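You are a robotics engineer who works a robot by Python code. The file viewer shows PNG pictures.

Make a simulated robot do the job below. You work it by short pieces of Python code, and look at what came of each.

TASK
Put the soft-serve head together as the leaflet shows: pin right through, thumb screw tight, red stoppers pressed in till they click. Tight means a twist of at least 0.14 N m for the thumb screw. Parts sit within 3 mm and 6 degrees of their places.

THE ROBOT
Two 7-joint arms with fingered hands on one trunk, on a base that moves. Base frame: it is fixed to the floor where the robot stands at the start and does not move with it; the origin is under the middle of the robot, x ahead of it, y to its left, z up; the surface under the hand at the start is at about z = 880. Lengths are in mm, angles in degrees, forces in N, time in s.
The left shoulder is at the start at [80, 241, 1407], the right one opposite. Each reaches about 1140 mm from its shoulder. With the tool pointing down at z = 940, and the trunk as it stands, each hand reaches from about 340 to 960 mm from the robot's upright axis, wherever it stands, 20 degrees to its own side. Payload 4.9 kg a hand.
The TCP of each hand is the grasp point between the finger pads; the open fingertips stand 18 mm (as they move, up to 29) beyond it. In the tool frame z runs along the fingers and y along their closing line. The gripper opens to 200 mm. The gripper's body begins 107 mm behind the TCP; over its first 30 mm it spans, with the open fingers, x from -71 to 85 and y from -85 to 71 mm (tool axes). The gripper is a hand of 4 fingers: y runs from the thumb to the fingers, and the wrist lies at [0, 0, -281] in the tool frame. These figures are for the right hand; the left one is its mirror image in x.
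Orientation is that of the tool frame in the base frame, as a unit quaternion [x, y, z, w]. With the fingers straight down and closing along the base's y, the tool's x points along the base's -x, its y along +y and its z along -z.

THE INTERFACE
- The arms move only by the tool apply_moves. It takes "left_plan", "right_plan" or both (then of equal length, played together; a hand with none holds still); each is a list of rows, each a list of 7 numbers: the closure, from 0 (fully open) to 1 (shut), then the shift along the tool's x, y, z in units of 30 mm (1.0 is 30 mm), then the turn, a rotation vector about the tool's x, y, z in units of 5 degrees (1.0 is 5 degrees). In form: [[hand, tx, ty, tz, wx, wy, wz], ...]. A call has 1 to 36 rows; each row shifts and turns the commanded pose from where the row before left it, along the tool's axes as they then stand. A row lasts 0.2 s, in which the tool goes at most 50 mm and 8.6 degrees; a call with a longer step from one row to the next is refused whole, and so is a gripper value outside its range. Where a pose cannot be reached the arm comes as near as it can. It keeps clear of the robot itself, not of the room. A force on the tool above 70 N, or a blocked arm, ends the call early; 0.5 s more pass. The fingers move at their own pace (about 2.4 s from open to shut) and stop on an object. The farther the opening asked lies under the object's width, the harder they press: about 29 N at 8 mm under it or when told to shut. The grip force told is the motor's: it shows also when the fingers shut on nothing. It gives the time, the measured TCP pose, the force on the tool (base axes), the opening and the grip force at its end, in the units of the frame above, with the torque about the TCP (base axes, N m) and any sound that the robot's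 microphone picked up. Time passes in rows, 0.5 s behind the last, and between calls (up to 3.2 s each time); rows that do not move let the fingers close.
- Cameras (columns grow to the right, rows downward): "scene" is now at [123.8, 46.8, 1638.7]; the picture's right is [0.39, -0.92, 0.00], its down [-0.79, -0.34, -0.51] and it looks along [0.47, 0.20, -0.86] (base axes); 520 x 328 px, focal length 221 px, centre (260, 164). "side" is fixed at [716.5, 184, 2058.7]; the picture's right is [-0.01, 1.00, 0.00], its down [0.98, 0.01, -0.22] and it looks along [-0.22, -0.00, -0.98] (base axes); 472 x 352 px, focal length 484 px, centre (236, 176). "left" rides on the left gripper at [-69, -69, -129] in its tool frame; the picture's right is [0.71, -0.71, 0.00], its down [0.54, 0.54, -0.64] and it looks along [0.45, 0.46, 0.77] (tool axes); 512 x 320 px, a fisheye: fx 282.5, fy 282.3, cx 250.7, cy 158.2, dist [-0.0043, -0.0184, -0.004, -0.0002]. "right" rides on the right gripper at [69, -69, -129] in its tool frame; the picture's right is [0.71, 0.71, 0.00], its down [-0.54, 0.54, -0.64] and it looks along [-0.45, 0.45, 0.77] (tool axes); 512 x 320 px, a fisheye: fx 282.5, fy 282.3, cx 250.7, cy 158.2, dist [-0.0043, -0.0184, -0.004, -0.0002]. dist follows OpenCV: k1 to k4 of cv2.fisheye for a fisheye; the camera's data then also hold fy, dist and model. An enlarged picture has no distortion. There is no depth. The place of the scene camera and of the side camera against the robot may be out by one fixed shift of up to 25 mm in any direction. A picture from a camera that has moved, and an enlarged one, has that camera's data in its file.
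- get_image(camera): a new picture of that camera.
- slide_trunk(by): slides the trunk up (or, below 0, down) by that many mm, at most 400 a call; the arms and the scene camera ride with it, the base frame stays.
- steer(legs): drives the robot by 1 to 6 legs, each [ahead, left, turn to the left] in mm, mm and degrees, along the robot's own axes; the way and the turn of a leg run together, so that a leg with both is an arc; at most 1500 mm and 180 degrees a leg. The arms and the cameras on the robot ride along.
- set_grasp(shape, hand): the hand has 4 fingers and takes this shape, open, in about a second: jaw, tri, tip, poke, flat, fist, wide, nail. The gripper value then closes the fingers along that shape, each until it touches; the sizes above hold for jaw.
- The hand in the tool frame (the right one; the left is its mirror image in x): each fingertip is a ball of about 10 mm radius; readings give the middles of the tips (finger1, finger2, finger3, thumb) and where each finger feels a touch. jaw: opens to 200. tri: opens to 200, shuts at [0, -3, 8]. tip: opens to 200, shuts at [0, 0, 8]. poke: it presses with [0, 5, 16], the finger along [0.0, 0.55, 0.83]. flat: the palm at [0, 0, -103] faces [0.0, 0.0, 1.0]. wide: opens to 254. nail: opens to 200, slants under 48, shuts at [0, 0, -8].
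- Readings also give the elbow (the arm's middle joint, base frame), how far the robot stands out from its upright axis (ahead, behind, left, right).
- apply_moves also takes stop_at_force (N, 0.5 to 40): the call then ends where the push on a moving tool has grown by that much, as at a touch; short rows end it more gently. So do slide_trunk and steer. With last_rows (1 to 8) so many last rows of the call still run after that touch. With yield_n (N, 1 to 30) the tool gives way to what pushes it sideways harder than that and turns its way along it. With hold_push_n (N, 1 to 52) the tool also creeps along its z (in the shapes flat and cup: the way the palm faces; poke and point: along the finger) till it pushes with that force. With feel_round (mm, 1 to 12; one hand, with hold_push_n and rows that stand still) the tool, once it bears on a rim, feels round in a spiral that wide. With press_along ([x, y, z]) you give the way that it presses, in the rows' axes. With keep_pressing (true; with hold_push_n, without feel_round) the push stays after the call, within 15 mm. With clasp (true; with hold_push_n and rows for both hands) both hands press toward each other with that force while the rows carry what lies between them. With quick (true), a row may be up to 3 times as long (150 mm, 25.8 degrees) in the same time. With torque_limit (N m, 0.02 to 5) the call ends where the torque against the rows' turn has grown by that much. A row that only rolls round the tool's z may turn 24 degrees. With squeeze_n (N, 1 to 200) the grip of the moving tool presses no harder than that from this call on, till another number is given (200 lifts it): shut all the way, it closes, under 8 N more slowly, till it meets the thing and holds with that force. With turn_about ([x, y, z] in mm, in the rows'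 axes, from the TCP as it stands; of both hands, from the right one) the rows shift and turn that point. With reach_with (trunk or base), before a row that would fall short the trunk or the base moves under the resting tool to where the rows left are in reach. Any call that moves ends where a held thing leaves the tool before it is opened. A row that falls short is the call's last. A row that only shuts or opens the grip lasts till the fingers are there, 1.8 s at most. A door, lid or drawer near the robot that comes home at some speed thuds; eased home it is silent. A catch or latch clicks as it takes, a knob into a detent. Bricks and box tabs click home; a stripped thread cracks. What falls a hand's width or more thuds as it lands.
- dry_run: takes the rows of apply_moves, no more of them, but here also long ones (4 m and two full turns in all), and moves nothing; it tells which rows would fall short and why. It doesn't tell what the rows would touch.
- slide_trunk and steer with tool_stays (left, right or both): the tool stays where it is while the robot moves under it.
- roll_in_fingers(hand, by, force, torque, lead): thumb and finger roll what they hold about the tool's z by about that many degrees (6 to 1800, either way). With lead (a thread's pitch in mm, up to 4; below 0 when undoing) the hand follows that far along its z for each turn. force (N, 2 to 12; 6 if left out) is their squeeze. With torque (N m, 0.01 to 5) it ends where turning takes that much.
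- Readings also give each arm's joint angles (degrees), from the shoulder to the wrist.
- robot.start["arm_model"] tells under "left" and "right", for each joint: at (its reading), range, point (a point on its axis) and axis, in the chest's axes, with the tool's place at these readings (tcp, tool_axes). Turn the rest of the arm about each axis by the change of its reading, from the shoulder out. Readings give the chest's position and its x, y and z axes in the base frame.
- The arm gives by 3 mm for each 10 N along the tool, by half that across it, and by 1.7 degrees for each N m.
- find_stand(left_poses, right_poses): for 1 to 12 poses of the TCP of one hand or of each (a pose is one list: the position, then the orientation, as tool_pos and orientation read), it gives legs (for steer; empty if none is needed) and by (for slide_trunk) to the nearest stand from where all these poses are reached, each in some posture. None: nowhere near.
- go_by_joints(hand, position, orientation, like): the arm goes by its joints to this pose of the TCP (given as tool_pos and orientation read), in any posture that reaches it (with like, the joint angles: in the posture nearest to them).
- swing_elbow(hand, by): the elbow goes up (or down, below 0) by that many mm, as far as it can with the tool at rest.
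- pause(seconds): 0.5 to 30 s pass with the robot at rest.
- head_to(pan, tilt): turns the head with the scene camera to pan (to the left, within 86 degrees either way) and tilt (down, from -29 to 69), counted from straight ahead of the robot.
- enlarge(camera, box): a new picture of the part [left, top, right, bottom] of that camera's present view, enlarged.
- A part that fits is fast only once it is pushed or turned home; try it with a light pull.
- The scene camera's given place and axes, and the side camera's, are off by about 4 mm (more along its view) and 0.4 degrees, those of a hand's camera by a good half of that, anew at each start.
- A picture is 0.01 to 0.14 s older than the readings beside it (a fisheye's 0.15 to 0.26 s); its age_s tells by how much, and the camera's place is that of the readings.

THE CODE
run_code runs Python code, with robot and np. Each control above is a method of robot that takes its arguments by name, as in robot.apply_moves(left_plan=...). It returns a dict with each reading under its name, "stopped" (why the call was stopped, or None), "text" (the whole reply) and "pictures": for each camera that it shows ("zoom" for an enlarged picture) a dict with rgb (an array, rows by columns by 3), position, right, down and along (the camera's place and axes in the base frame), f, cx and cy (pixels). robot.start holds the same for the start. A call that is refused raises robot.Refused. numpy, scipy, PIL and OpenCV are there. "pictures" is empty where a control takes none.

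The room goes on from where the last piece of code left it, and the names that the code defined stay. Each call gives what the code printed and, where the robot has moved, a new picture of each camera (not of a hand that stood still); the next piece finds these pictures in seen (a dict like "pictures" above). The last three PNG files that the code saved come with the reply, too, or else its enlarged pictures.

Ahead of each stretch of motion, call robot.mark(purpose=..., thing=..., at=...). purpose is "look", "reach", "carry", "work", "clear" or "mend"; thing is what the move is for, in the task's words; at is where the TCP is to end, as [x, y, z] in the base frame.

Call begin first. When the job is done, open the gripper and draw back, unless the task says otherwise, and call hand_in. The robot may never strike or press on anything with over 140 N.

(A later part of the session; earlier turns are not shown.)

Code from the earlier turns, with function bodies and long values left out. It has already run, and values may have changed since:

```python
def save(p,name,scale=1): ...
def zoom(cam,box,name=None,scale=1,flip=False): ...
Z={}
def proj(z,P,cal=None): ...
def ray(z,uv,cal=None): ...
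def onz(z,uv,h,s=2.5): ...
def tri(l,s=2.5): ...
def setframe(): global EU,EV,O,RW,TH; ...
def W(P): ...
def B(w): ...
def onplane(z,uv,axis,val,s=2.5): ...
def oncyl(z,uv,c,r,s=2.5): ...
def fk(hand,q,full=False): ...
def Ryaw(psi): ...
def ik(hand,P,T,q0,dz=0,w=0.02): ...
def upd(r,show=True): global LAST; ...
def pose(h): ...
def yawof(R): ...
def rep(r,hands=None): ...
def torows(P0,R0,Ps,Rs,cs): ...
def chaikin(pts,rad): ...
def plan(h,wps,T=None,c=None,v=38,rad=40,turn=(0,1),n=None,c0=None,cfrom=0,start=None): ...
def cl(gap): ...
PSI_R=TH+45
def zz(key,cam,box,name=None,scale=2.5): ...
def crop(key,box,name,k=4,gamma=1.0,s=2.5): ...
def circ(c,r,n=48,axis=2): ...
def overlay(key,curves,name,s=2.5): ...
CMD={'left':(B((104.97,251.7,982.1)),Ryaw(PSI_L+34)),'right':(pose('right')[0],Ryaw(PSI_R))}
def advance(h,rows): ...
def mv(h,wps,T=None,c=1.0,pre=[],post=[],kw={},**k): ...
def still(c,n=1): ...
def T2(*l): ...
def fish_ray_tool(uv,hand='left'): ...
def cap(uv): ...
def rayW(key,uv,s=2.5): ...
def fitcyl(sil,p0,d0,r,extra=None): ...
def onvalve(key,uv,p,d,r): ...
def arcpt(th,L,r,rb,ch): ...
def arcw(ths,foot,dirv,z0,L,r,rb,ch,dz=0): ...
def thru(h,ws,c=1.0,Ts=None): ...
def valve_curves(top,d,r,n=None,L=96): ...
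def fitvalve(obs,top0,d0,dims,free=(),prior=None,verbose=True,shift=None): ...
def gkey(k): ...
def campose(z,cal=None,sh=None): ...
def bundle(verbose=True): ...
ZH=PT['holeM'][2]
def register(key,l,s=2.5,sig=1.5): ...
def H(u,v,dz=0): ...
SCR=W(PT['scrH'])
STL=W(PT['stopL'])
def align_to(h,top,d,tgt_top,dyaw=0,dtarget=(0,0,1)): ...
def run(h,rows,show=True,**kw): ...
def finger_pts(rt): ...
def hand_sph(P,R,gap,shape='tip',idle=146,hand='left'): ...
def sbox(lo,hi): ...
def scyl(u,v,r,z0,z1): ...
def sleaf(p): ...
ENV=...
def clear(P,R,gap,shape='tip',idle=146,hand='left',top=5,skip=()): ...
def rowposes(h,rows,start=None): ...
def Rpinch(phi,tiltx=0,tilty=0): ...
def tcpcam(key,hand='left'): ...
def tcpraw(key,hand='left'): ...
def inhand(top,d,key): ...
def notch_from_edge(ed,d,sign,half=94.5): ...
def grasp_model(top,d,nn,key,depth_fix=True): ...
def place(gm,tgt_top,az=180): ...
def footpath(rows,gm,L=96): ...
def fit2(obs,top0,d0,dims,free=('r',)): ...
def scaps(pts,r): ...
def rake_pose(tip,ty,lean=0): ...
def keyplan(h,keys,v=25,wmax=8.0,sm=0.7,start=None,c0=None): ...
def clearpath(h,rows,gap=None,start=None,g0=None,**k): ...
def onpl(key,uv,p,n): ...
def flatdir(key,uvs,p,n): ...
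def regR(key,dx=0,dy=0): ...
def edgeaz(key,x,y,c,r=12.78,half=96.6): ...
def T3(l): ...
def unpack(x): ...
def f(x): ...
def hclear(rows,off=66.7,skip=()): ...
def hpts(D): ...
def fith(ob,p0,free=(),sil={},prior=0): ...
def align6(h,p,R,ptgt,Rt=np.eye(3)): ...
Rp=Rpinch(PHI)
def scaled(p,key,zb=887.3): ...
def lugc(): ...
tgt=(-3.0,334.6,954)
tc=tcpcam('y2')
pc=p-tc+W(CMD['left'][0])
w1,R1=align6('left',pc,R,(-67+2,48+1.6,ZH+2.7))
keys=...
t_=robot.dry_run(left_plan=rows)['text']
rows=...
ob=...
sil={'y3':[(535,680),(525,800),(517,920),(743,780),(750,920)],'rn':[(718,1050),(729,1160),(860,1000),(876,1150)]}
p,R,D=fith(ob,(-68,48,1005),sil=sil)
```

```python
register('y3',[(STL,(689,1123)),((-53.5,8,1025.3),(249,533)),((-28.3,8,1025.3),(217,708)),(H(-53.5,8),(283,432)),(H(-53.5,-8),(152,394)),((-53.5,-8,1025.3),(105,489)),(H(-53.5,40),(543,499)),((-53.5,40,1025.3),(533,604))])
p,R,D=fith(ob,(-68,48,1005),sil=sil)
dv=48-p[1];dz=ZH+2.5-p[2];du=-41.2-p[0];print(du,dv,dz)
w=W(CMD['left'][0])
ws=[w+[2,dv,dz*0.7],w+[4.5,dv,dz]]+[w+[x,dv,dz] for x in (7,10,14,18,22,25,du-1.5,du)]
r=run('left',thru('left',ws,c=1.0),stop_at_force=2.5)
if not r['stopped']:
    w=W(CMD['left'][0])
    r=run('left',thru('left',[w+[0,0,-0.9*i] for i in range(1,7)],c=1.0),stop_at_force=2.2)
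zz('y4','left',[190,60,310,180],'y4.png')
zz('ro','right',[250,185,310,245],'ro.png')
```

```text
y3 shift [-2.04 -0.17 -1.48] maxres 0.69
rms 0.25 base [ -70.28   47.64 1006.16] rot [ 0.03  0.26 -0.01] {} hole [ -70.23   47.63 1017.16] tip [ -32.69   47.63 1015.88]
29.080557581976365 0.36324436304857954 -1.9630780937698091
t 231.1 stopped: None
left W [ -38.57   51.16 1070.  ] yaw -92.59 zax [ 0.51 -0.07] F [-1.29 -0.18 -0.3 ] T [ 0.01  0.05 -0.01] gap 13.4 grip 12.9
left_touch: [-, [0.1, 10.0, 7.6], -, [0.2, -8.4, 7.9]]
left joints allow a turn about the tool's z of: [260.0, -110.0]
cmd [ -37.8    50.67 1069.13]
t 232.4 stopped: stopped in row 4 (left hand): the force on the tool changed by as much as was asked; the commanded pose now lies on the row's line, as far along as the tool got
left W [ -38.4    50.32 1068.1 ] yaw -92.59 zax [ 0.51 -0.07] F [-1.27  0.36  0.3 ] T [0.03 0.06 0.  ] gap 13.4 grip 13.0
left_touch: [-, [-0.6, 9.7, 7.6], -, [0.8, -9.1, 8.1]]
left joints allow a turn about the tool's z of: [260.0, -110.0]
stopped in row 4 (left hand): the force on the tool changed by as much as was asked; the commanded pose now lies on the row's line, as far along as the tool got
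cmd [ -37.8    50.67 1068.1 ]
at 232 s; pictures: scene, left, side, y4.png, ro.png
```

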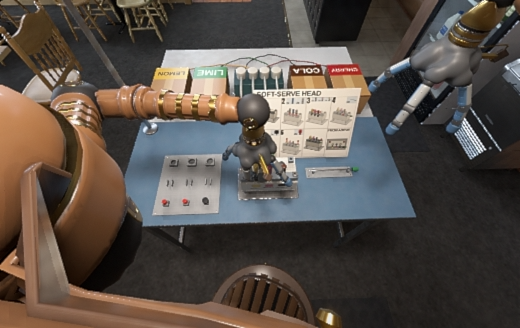

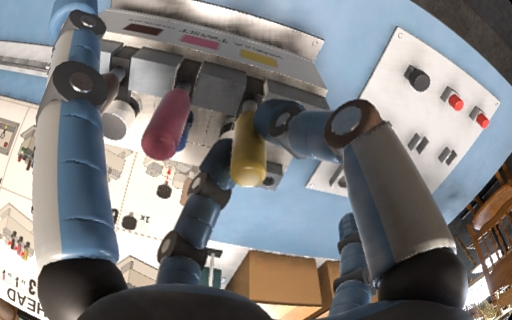

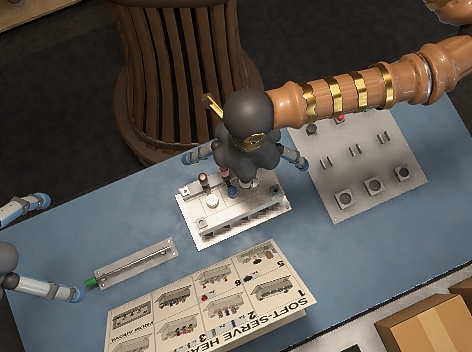

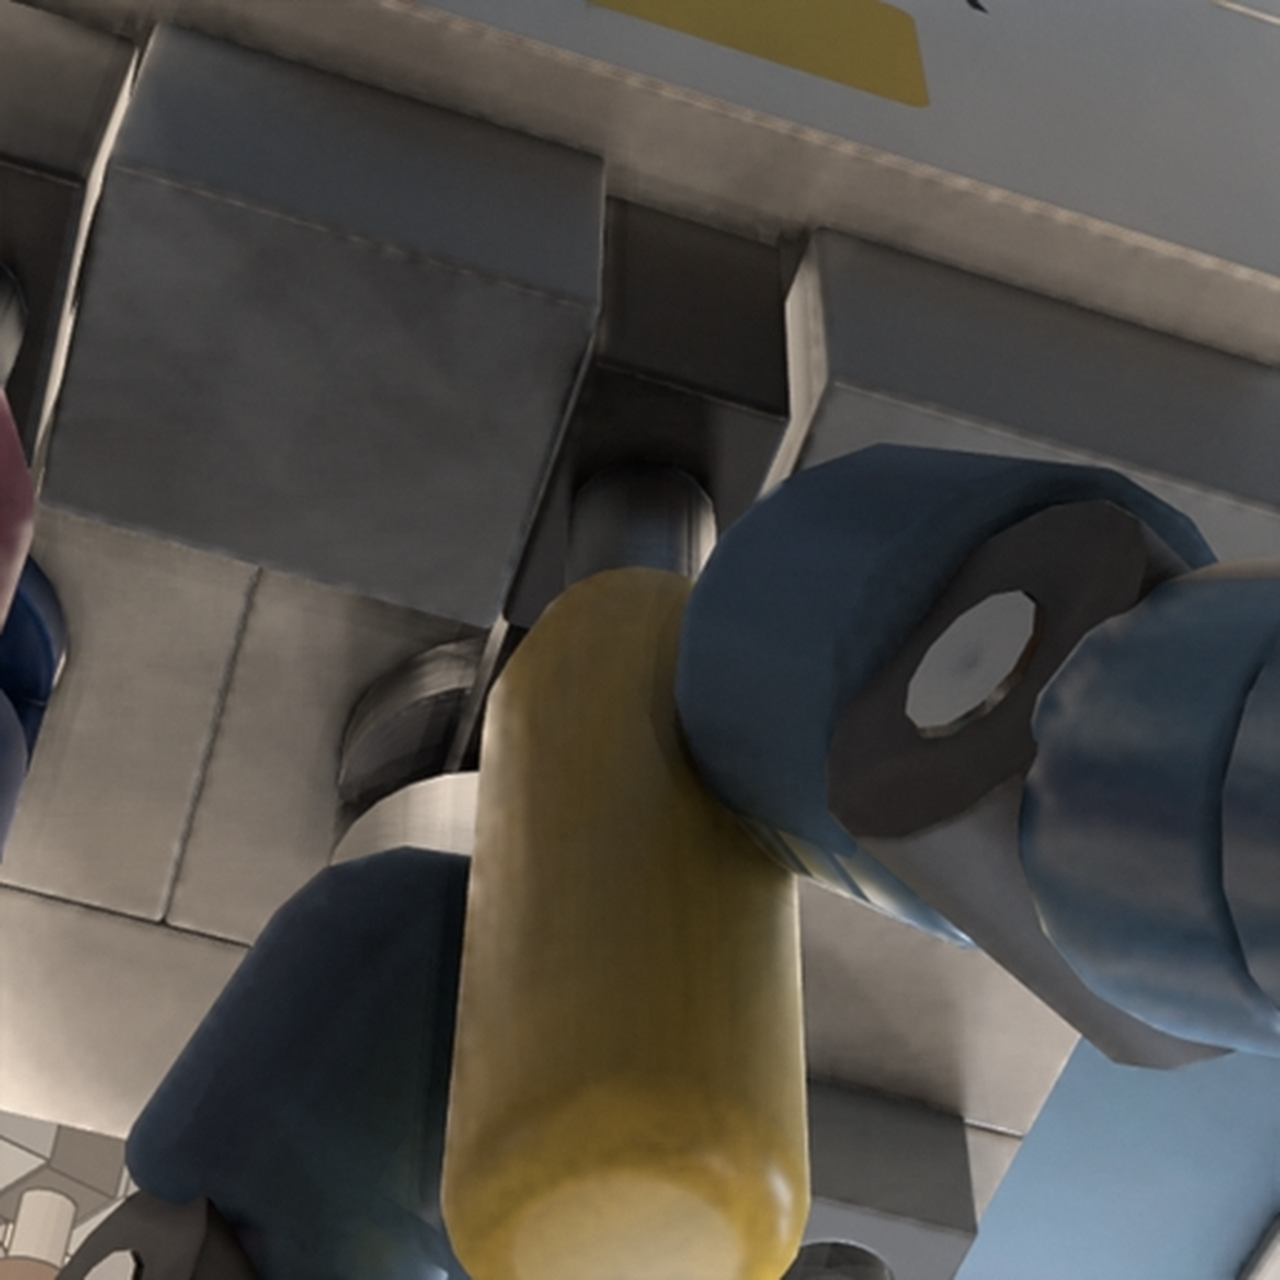

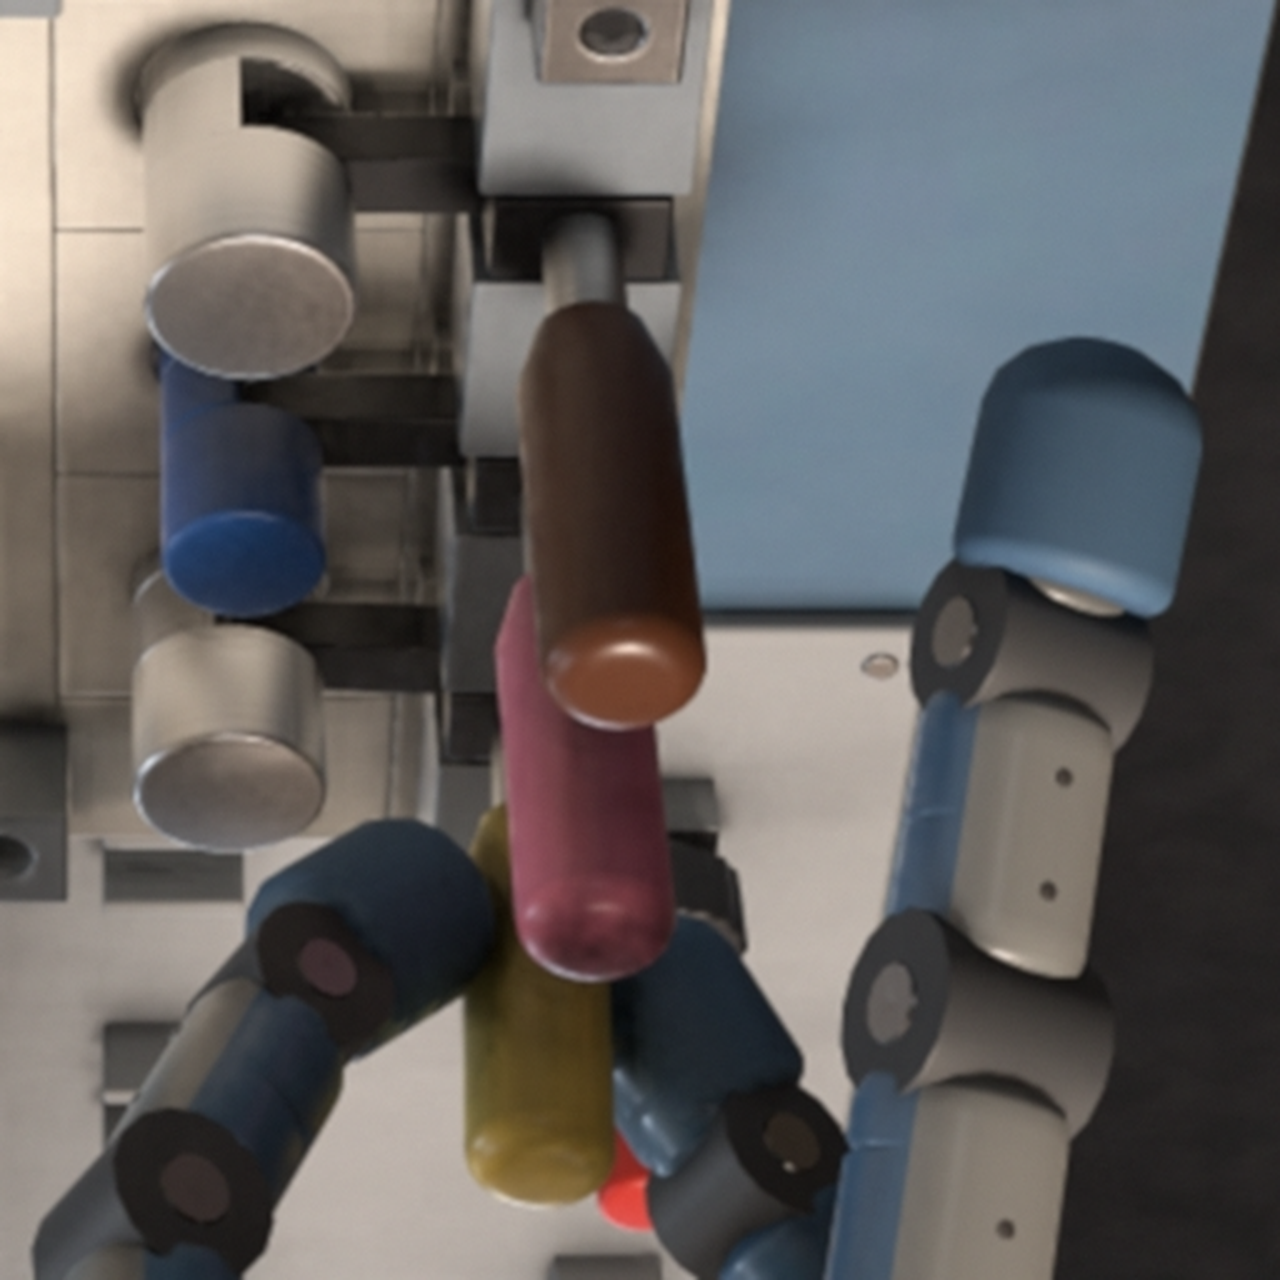

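```python
zz('k1','right',[205,0,270,65],'k1.png')
zz('k2','side',[75,228,185,305],'k2.png')
zz('k3','scene',[300,155,365,190],'k3.png')
print(CMD['right'],pose('right'),PSI_R)
```

```text
(array([ 691.4, -153.1, 1299.8]), array([[-0.35, -0.94,  0.  ],
       [-0.94,  0.35,  0.  ],
       [ 0.  ,  0.  , -1.  ]])) (array([ 691.8, -153.1, 1298.6]), array([[-0.35, -0.94,  0.  ],
       [-0.94,  0.35, -0.01],
       [ 0.01, -0.  , -1.  ]])) 69.46413581567462
at 232 s; pictures: k1.png, k2.png, k3.png
```

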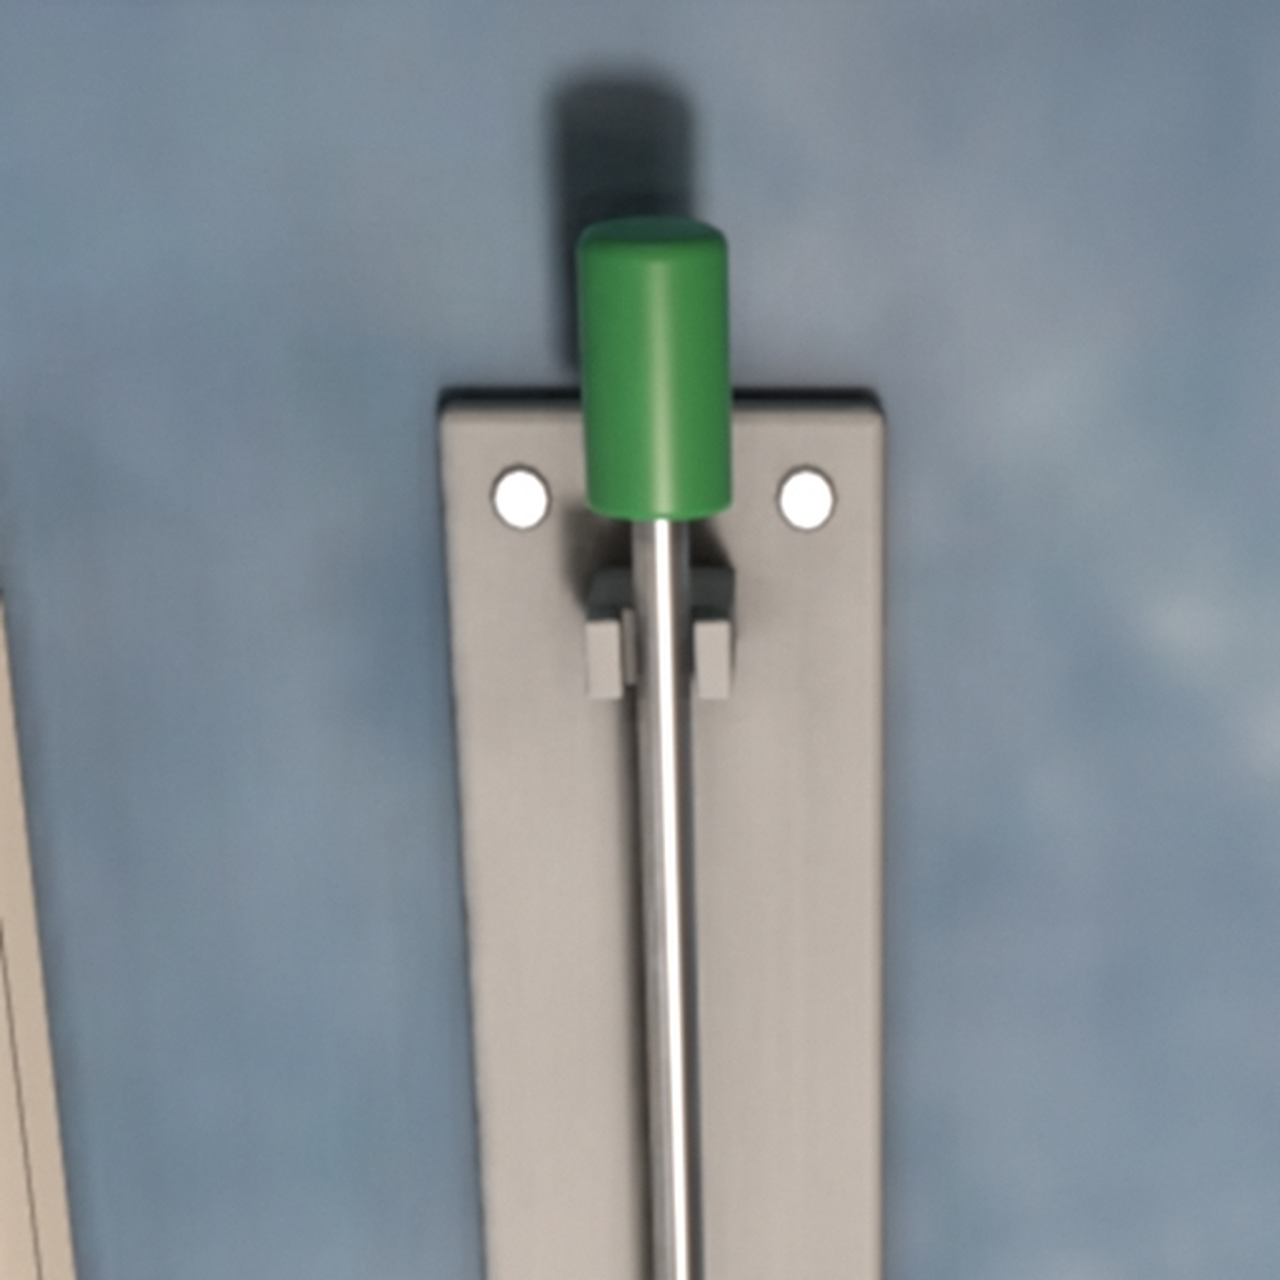

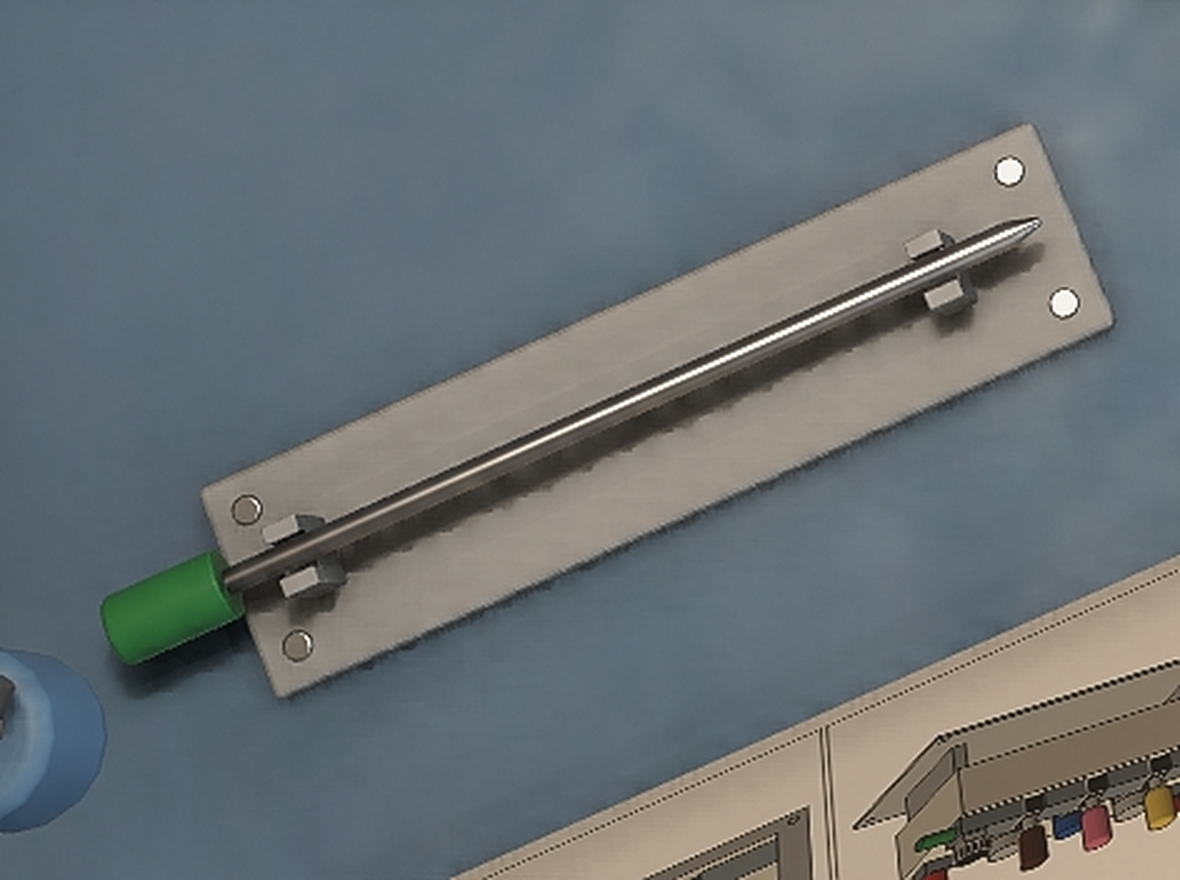

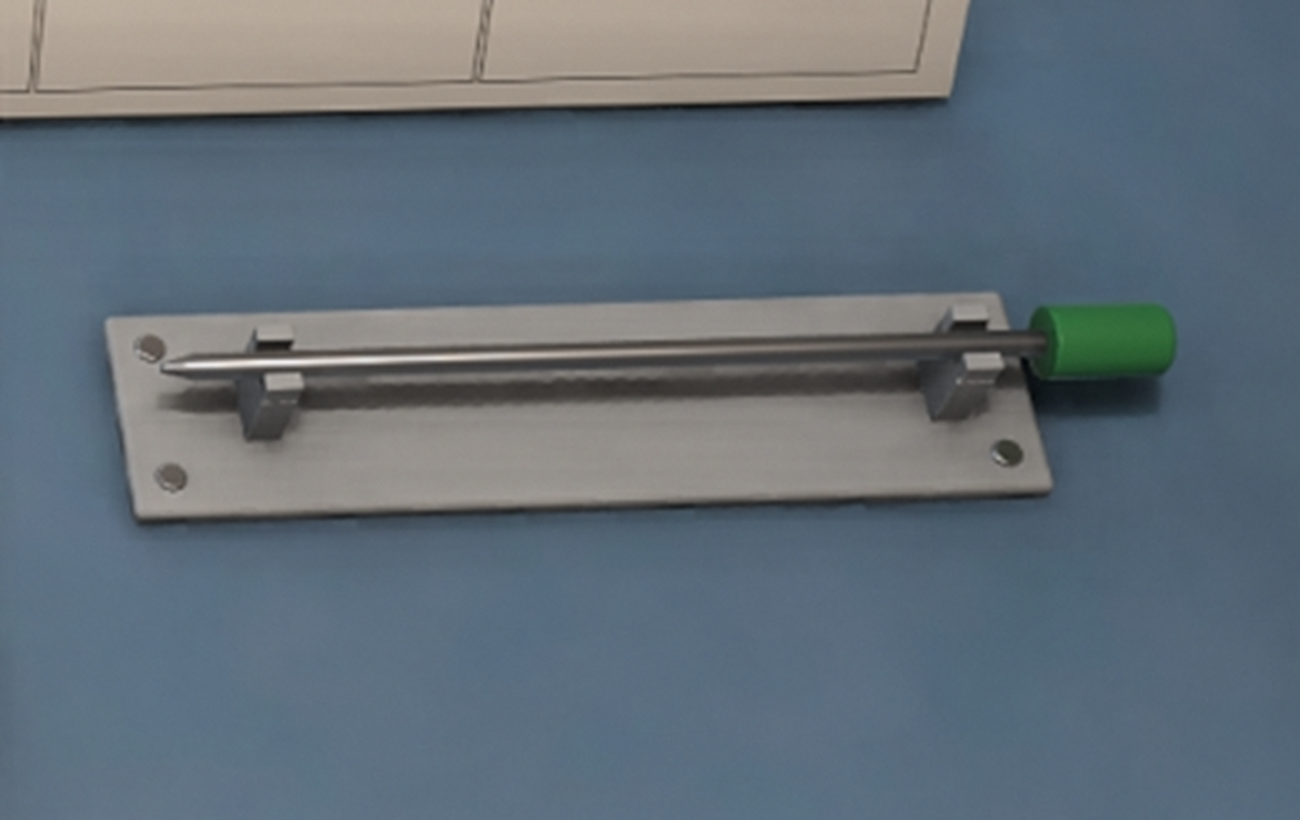

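```python
print('tip',*T3([('k2',(1040,222)),('k3',(162,370))]))
print('knob front',*T3([('k1',(659,507)),('k2',(228,584)),('k3',(1045,343))]))
print('knob rear',*T3([('k1',(653,233)),('k2',(116,634)),('k3',(1162,339))]))
print('rivet f',*T3([('k1',(806,499)),('k2',(246,509)),('k3',(1007,452))]))
print('rivet r',*T3([('k1',(521,498)),('k2',(297,645))]))
print('rivet tip f',*T3([('k2',(1009,170)),('k3',(171,476))]))
print('cradle top f',*T3([('k1',(712,660)),('k2',(281,527)),('k3',(983,359))]))
print([onplane(Z['k1'],uv,2,908) for uv in [(580,380),(729,380),(643,900),(697,900)]])
g=robot.get_image(camera='scene')['pictures']['scene'];g['cam']='scene';Z['sc']=g
print([onplane(g,uv,2,883,s=1) for uv in [(416,216),(372,119)]])
```

```text
tip [  39.99 -175.6   907.7 ] [0.27 0.27]
knob front [  40.2  -364.55  910.84] [1.64 0.5  1.78]
knob rear [  40.26 -390.24  910.58] [1.47 0.54 1.49]
rivet f [  24.59 -360.49  889.94] [1.47 0.43 1.21]
rivet r [  57.13 -360.21  893.38] [0.28 0.28]
rivet tip f [  24.18 -179.07  888.69] [0.05 0.05]
cradle top f [  34.6  -349.35  913.62] [1.32 0.28 1.07]
[array([  49.46, -374.89,  908.  ]), array([  33.59, -374.94,  908.  ]), array([  44.39, -321.88,  908.  ]), array([  38.22, -321.9 ,  908.  ])]
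[array([-165.06, -578.22,  883.  ]), array([ 342.82, -553.02,  883.  ])]
at 232 s; pictures: none, as the robot has not moved
```

```python
def run2(L,Rr,show=True,**kw):
    n=max(len(L),len(Rr));L=L+still(L[-1][0],n-len(L));Rr=Rr+still(Rr[-1][0],n-len(Rr))
    r=robot.apply_moves(left_plan=L,right_plan=Rr,**kw);upd(r,False)
    if r.get('stopped'):
        for h in CMD: CMD[h]=pose(h)
    else: advance('left',L);advance('right',Rr)
    if show: rep(r);print('cmd',W(CMD['left'][0]),W(CMD['right'][0]))
    return r
ENV['hYellow']=scyl(-40.5,48,9.5,1025,1094)
ENV['pinplate']=sbox((15,-371,880),(65,-168,888));ENV['cradle1']=sbox((32,-354,880),(48.5,-346,914));ENV['cradle2']=sbox((32,-196,880),(48.5,-186,914))
w=W(CMD['left'][0]);R0=CMD['left'][1];Rs=Rpinch(-30)
pre=thru('left',[w+[-1.2,0,0]],c=cl(36))+still(cl(36),1);st=rowposes('left',pre)[-1]
keys=[(w+[-2,0,62],R0,cl(36),22),((-45,150,1110),Rs,cl(44),36),((-85.6,250.2,990),Rs,cl(44),36),((-85.6,250.2,955),Rs,cl(44),20)]
L=pre+keyplan('left',keys,sm=0.6,start=st)
print(len(L),clearpath('left',L))
RR=Ryaw(PSI_R)
CMD['right']=(CMD['right'][0],CMD['right'][1])
Rr=plan('right',[(38,-377.5,1050),(40.3,-377.5,942)],RR,cl(54),n=len(L),rad=60,start=CMD['right'])
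print(len(Rr),clearpath('right',Rr,shape='jaw'),max(np.linalg.norm(x[1:4])*30 for x in Rr))
t_=robot.dry_run(left_plan=L,right_plan=Rr)['text'];print(t_[:100])
if 'every row' in t_:
    robot.mark(purpose='reach',thing='pin (right hand); left hand clears the yellow handle',at=[float(x) for x in B((40.3,-377.5,917))])
    r=run2(L,Rr)
    zz('k4','right',[170,40,330,200],'k4.png')
    zz('t1','left',[190,50,310,170],'t1.png')
    zz('hd1','side',[175,150,290,235],'hd1.png')
```

```text
16 [(4.2, 'hYellow', 1, 0), (12.7, 'vL', 0, 1), (20.4, 'screw', 1, 15), (24.3, 'lugs', 1, 0), (25.3, 'hPink', 0, 0), (26.9, 'blue', 0, 1)]
16 [(15.8, 'cradle1', 0, 15), (35.0, 'pinplate', 0, 15), (40.0, 'table', 0, 15), (58.5, 'leaf', 3, 15), (143.7, 'cradle2', 0, 15), (206.5, 'head', 0, 14)] 28.863080348946596
every row is in reach
left fingertips at the last pose, as now bent (base frame): [[325.0, 256.0, 95
t 235.8 stopped: None
left W [-87.4  250.02 957.6 ] yaw -95.43 zax [0.22 0.07] F [-0.2   0.53  0.3 ] T [0.02 0.02 0.  ] gap 44.6 grip 0.0
right W [  39.29 -380.38  940.9 ] yaw 69.64 zax [-0.18 -0.27] F [-0.72  0.11  0.3 ] T [-0.01  0.06  0.02] gap 54.3 grip 0.1
left joints allow a turn about the tool's z of: [240.0, -130.0]
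right joints allow a turn about the tool's z of: [310.0, -70.0]
cmd [-85.6 250.2 955. ] [  40.3 -377.5  942. ]
at 236 s; pictures: scene, right, left, side, k4.png, t1.png, hd1.png
```

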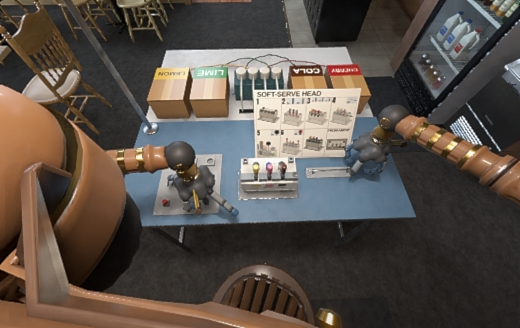

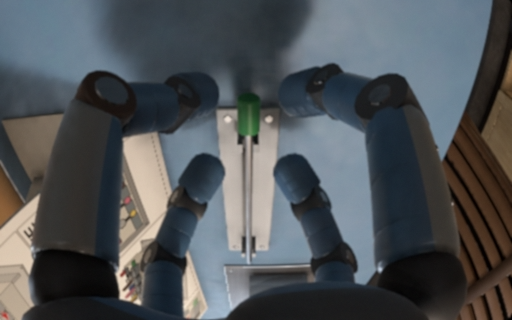

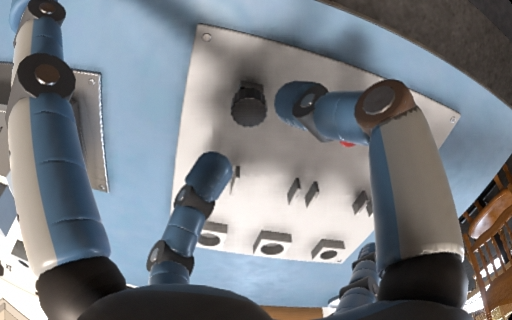

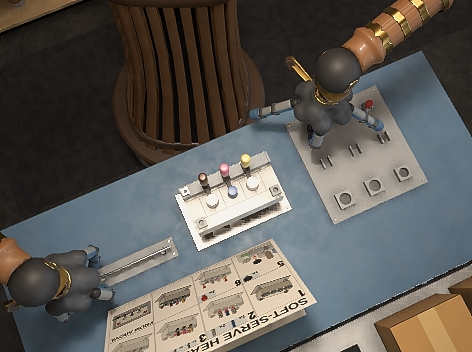

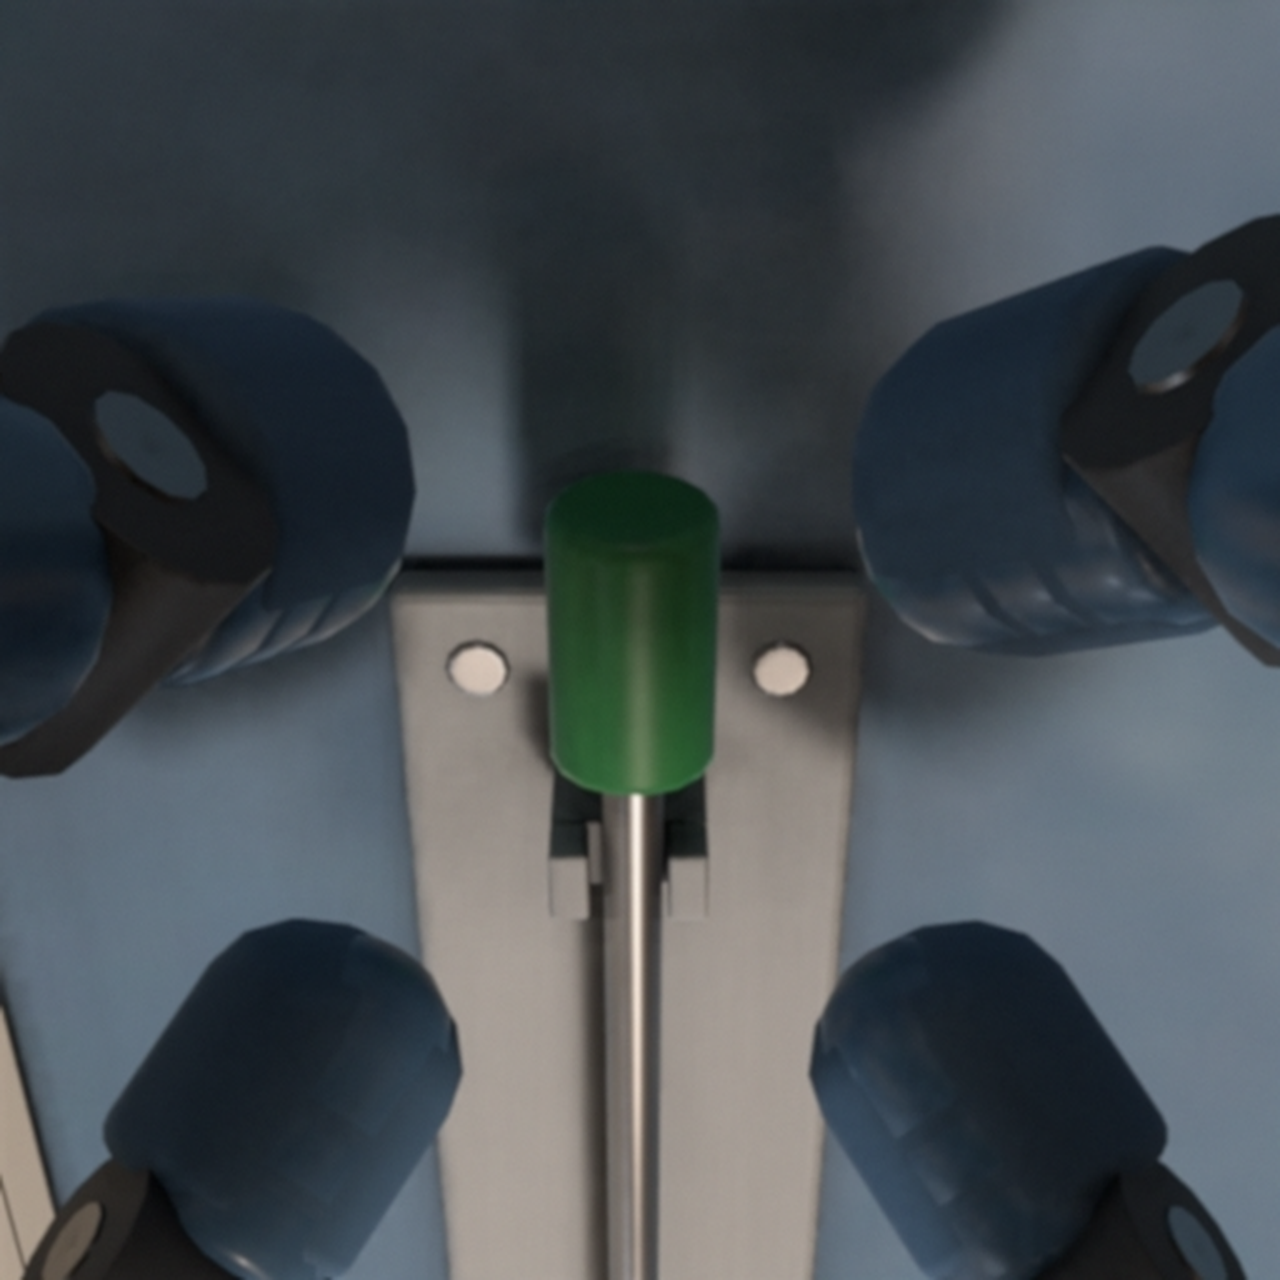

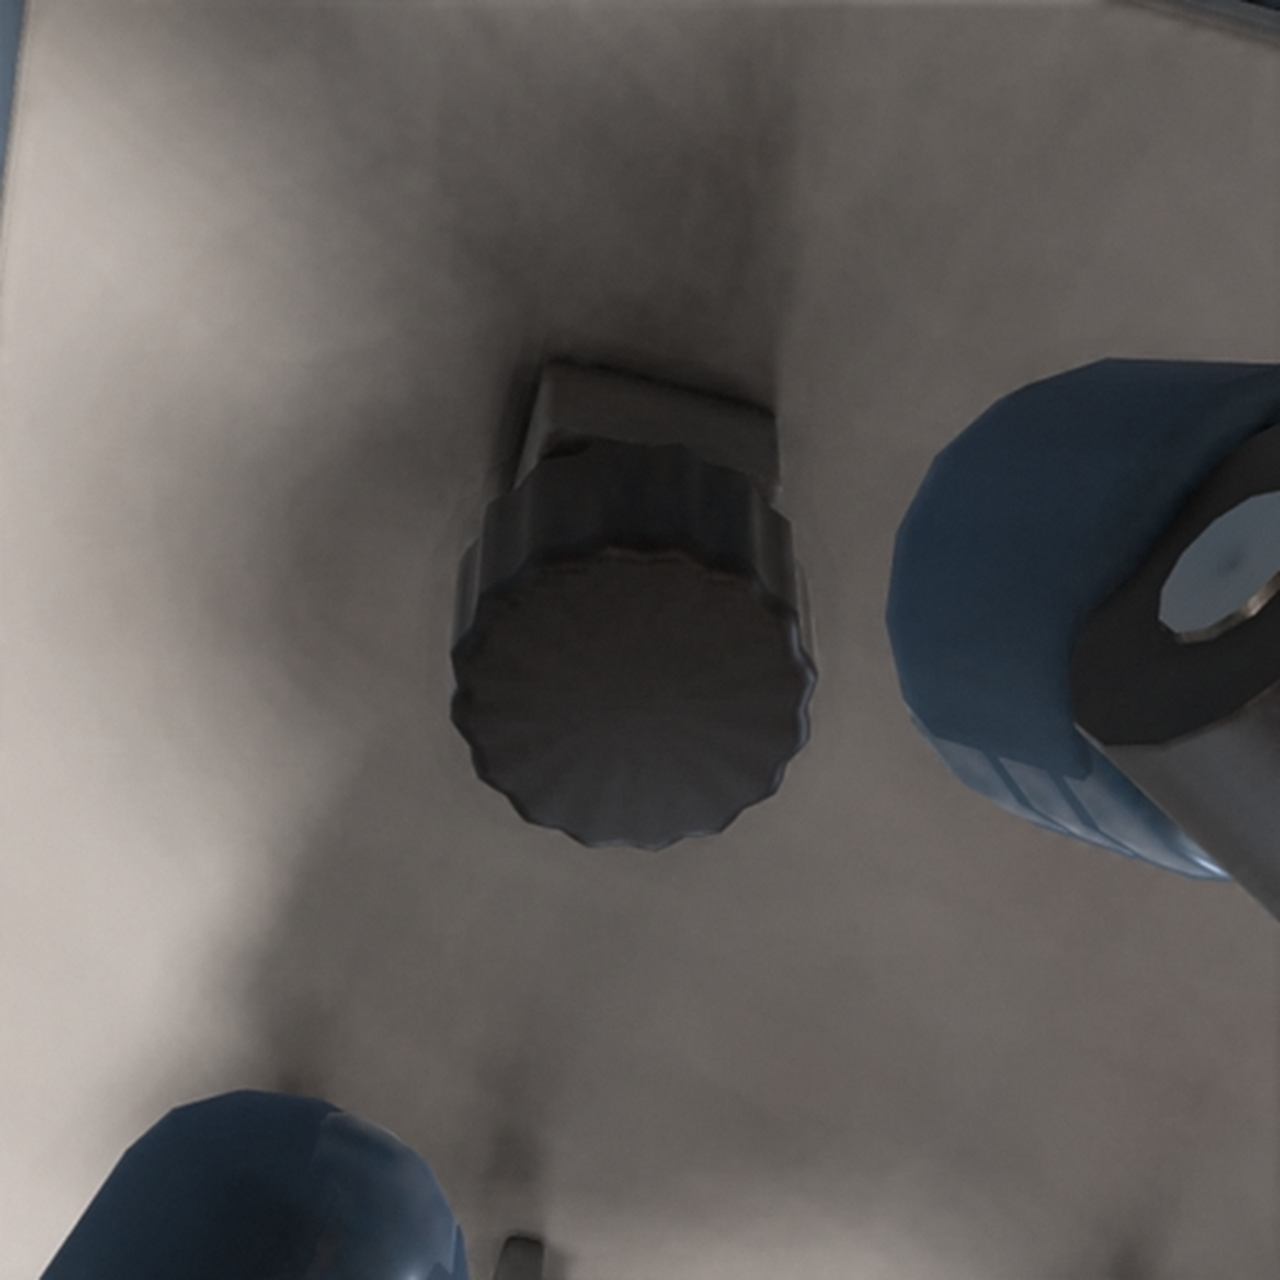

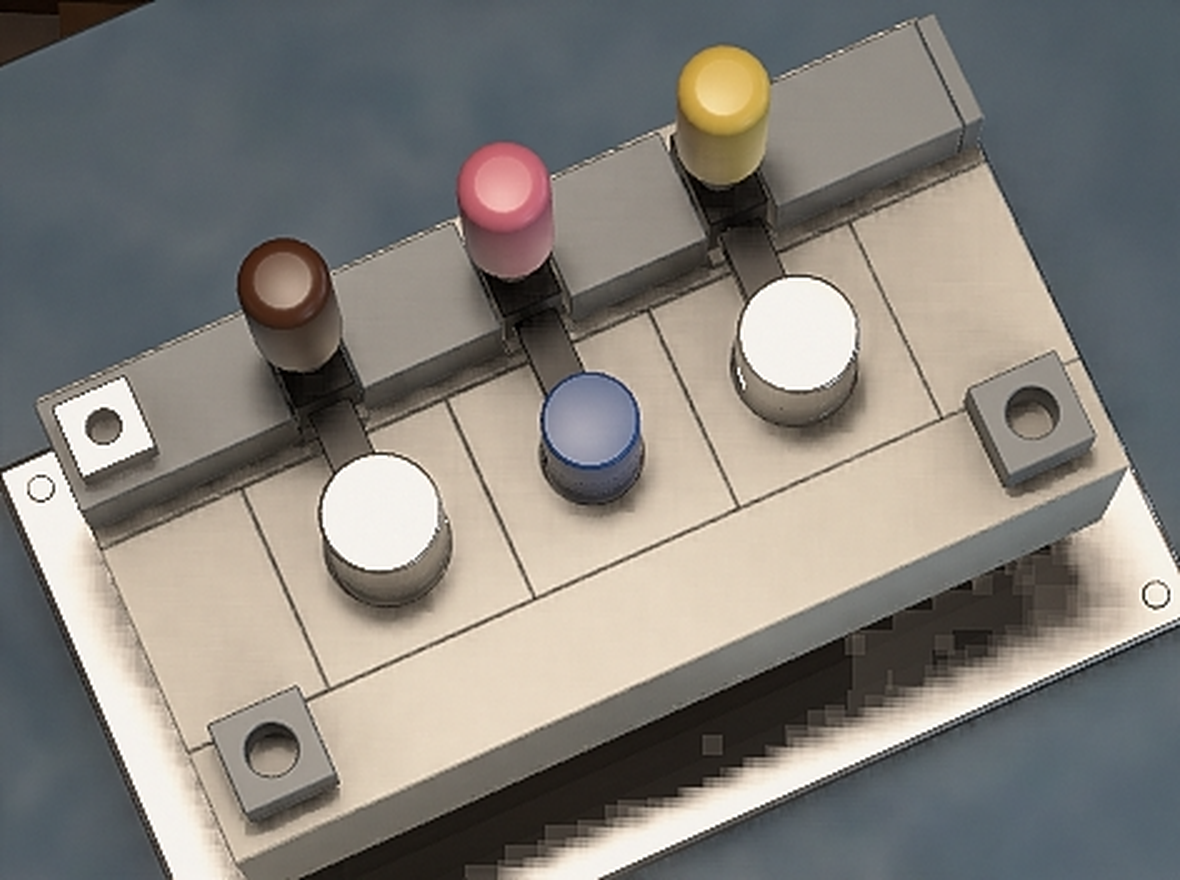

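```python
tc=tcpcam('k4','right');print('tcp',tc)
for zz_ in (906,908,910):
    q=[onplane(Z['k4'],uv,2,zz_) for uv in [(547,600),(718,600),(632,512),(632,752),(604,1100),(658,1100)]]
    print(zz_,'dia',(q[0]-q[1])[0].round(2),'u',((q[0]+q[1])[0]/2).round(2),'rear',q[2][1].round(1),'front',q[3][1].round(1),'shaft',(q[4]-q[5])[0].round(2),((q[4]+q[5])/2)[:2])
    q=[onplane(Z['k1'],uv,2,zz_) for uv in [(580,380),(729,380),(653,233),(659,507)]];print('   k1',(q[0]-q[1])[0].round(2),q[2][1].round(1),q[3][1].round(1))
for zz_ in (886,888,890):
    for k,l in [('k4',[(478,669),(781,670)]),('k1',[(521,498),(806,499)]),('k2',[(297,645),(246,509)])]:
        q=[onplane(Z[k],uv,2,zz_) for uv in l];print(zz_,k,np.linalg.norm(q[0]-q[1]).round(2),(q[0]+q[1])/2)
print('cradle',[onplane(Z['k4'],uv,2,913) for uv in [(550,858),(550,917),(708,858),(708,917)]])
```

```text
tcp [  39.25 -380.68  941.99]
906 dia 15.65 u 40.78 rear -390.7 front -365.1 shaft 6.01 [  40.94 -318.49]
   k1 15.92 -388.3 -362.2
908 dia 15.46 u 40.77 rear -391.8 front -366.4 shaft 5.93 [  40.92 -320.42]
   k1 15.86 -388.6 -362.6
910 dia 15.27 u 40.76 rear -392.8 front -367.8 shaft 5.86 [  40.91 -322.34]
   k1 15.8 -389.0 -363.1
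886 k4 31.87 [  41.2  -361.92  886.  ]
886 k1 32.12 [  41.88 -358.71  886.  ]
886 k2 32.13 [  40.   -361.92  886.  ]
888 k4 31.52 [  41.19 -363.17  888.  ]
888 k1 32.0 [  41.79 -359.15  888.  ]
888 k2 32.08 [  40.25 -361.43  888.  ]
890 k4 31.18 [  41.17 -364.42  890.  ]
890 k1 31.88 [  41.7  -359.58  890.  ]
890 k2 32.02 [  40.49 -360.93  890.  ]
cradle [array([  48.7, -357.5,  913. ]), array([  48.88, -350.2 ,  913.  ]), array([  33.46, -357.58,  913.  ]), array([  33.28, -350.27,  913.  ])]
at 236 s; pictures: none, as the robot has not moved
```

```python
tgt=(40.5,-378.0,915.3)
rows=plan('right',[tgt],None,cl(44),v=10,start=CMD['right'])
print(clearpath('right',rows,shape='jaw'))
r=run('right',rows+still(cl(44),1),stop_at_force=4)
print(r['right_fingertips'])
zz('k5','right',[170,60,330,220],'k5.png')
zz('k6','scene',[330,150,385,190],'k6.png')
```

```text
[(3.2, 'cradle1', 0, 2), (8.3, 'pinplate', 0, 3), (13.3, 'table', 0, 3), (48.2, 'leaf', 3, 3), (134.9, 'cradle2', 0, 3), (201.8, 'head', 4, 3)]
t 237.4 stopped: None
right W [  40.3  -379.85  913.4 ] yaw 69.64 zax [-0.05 -0.36] F [ 0.47 -0.65 -0.9 ] T [-0.03 -0.03  0.  ] gap 42.8 grip 0.1
right joints allow a turn about the tool's z of: [310.0, -70.0]
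cmd [  40.5 -378.   915.3]
[[31.9, 0.3, 7.6], [-0.6, 30.2, 7.8], [-31.4, 0.0, 8.5], [-0.7, -31.6, 7.8]]
at 237 s; pictures: scene, right, side, k5.png, k6.png
```

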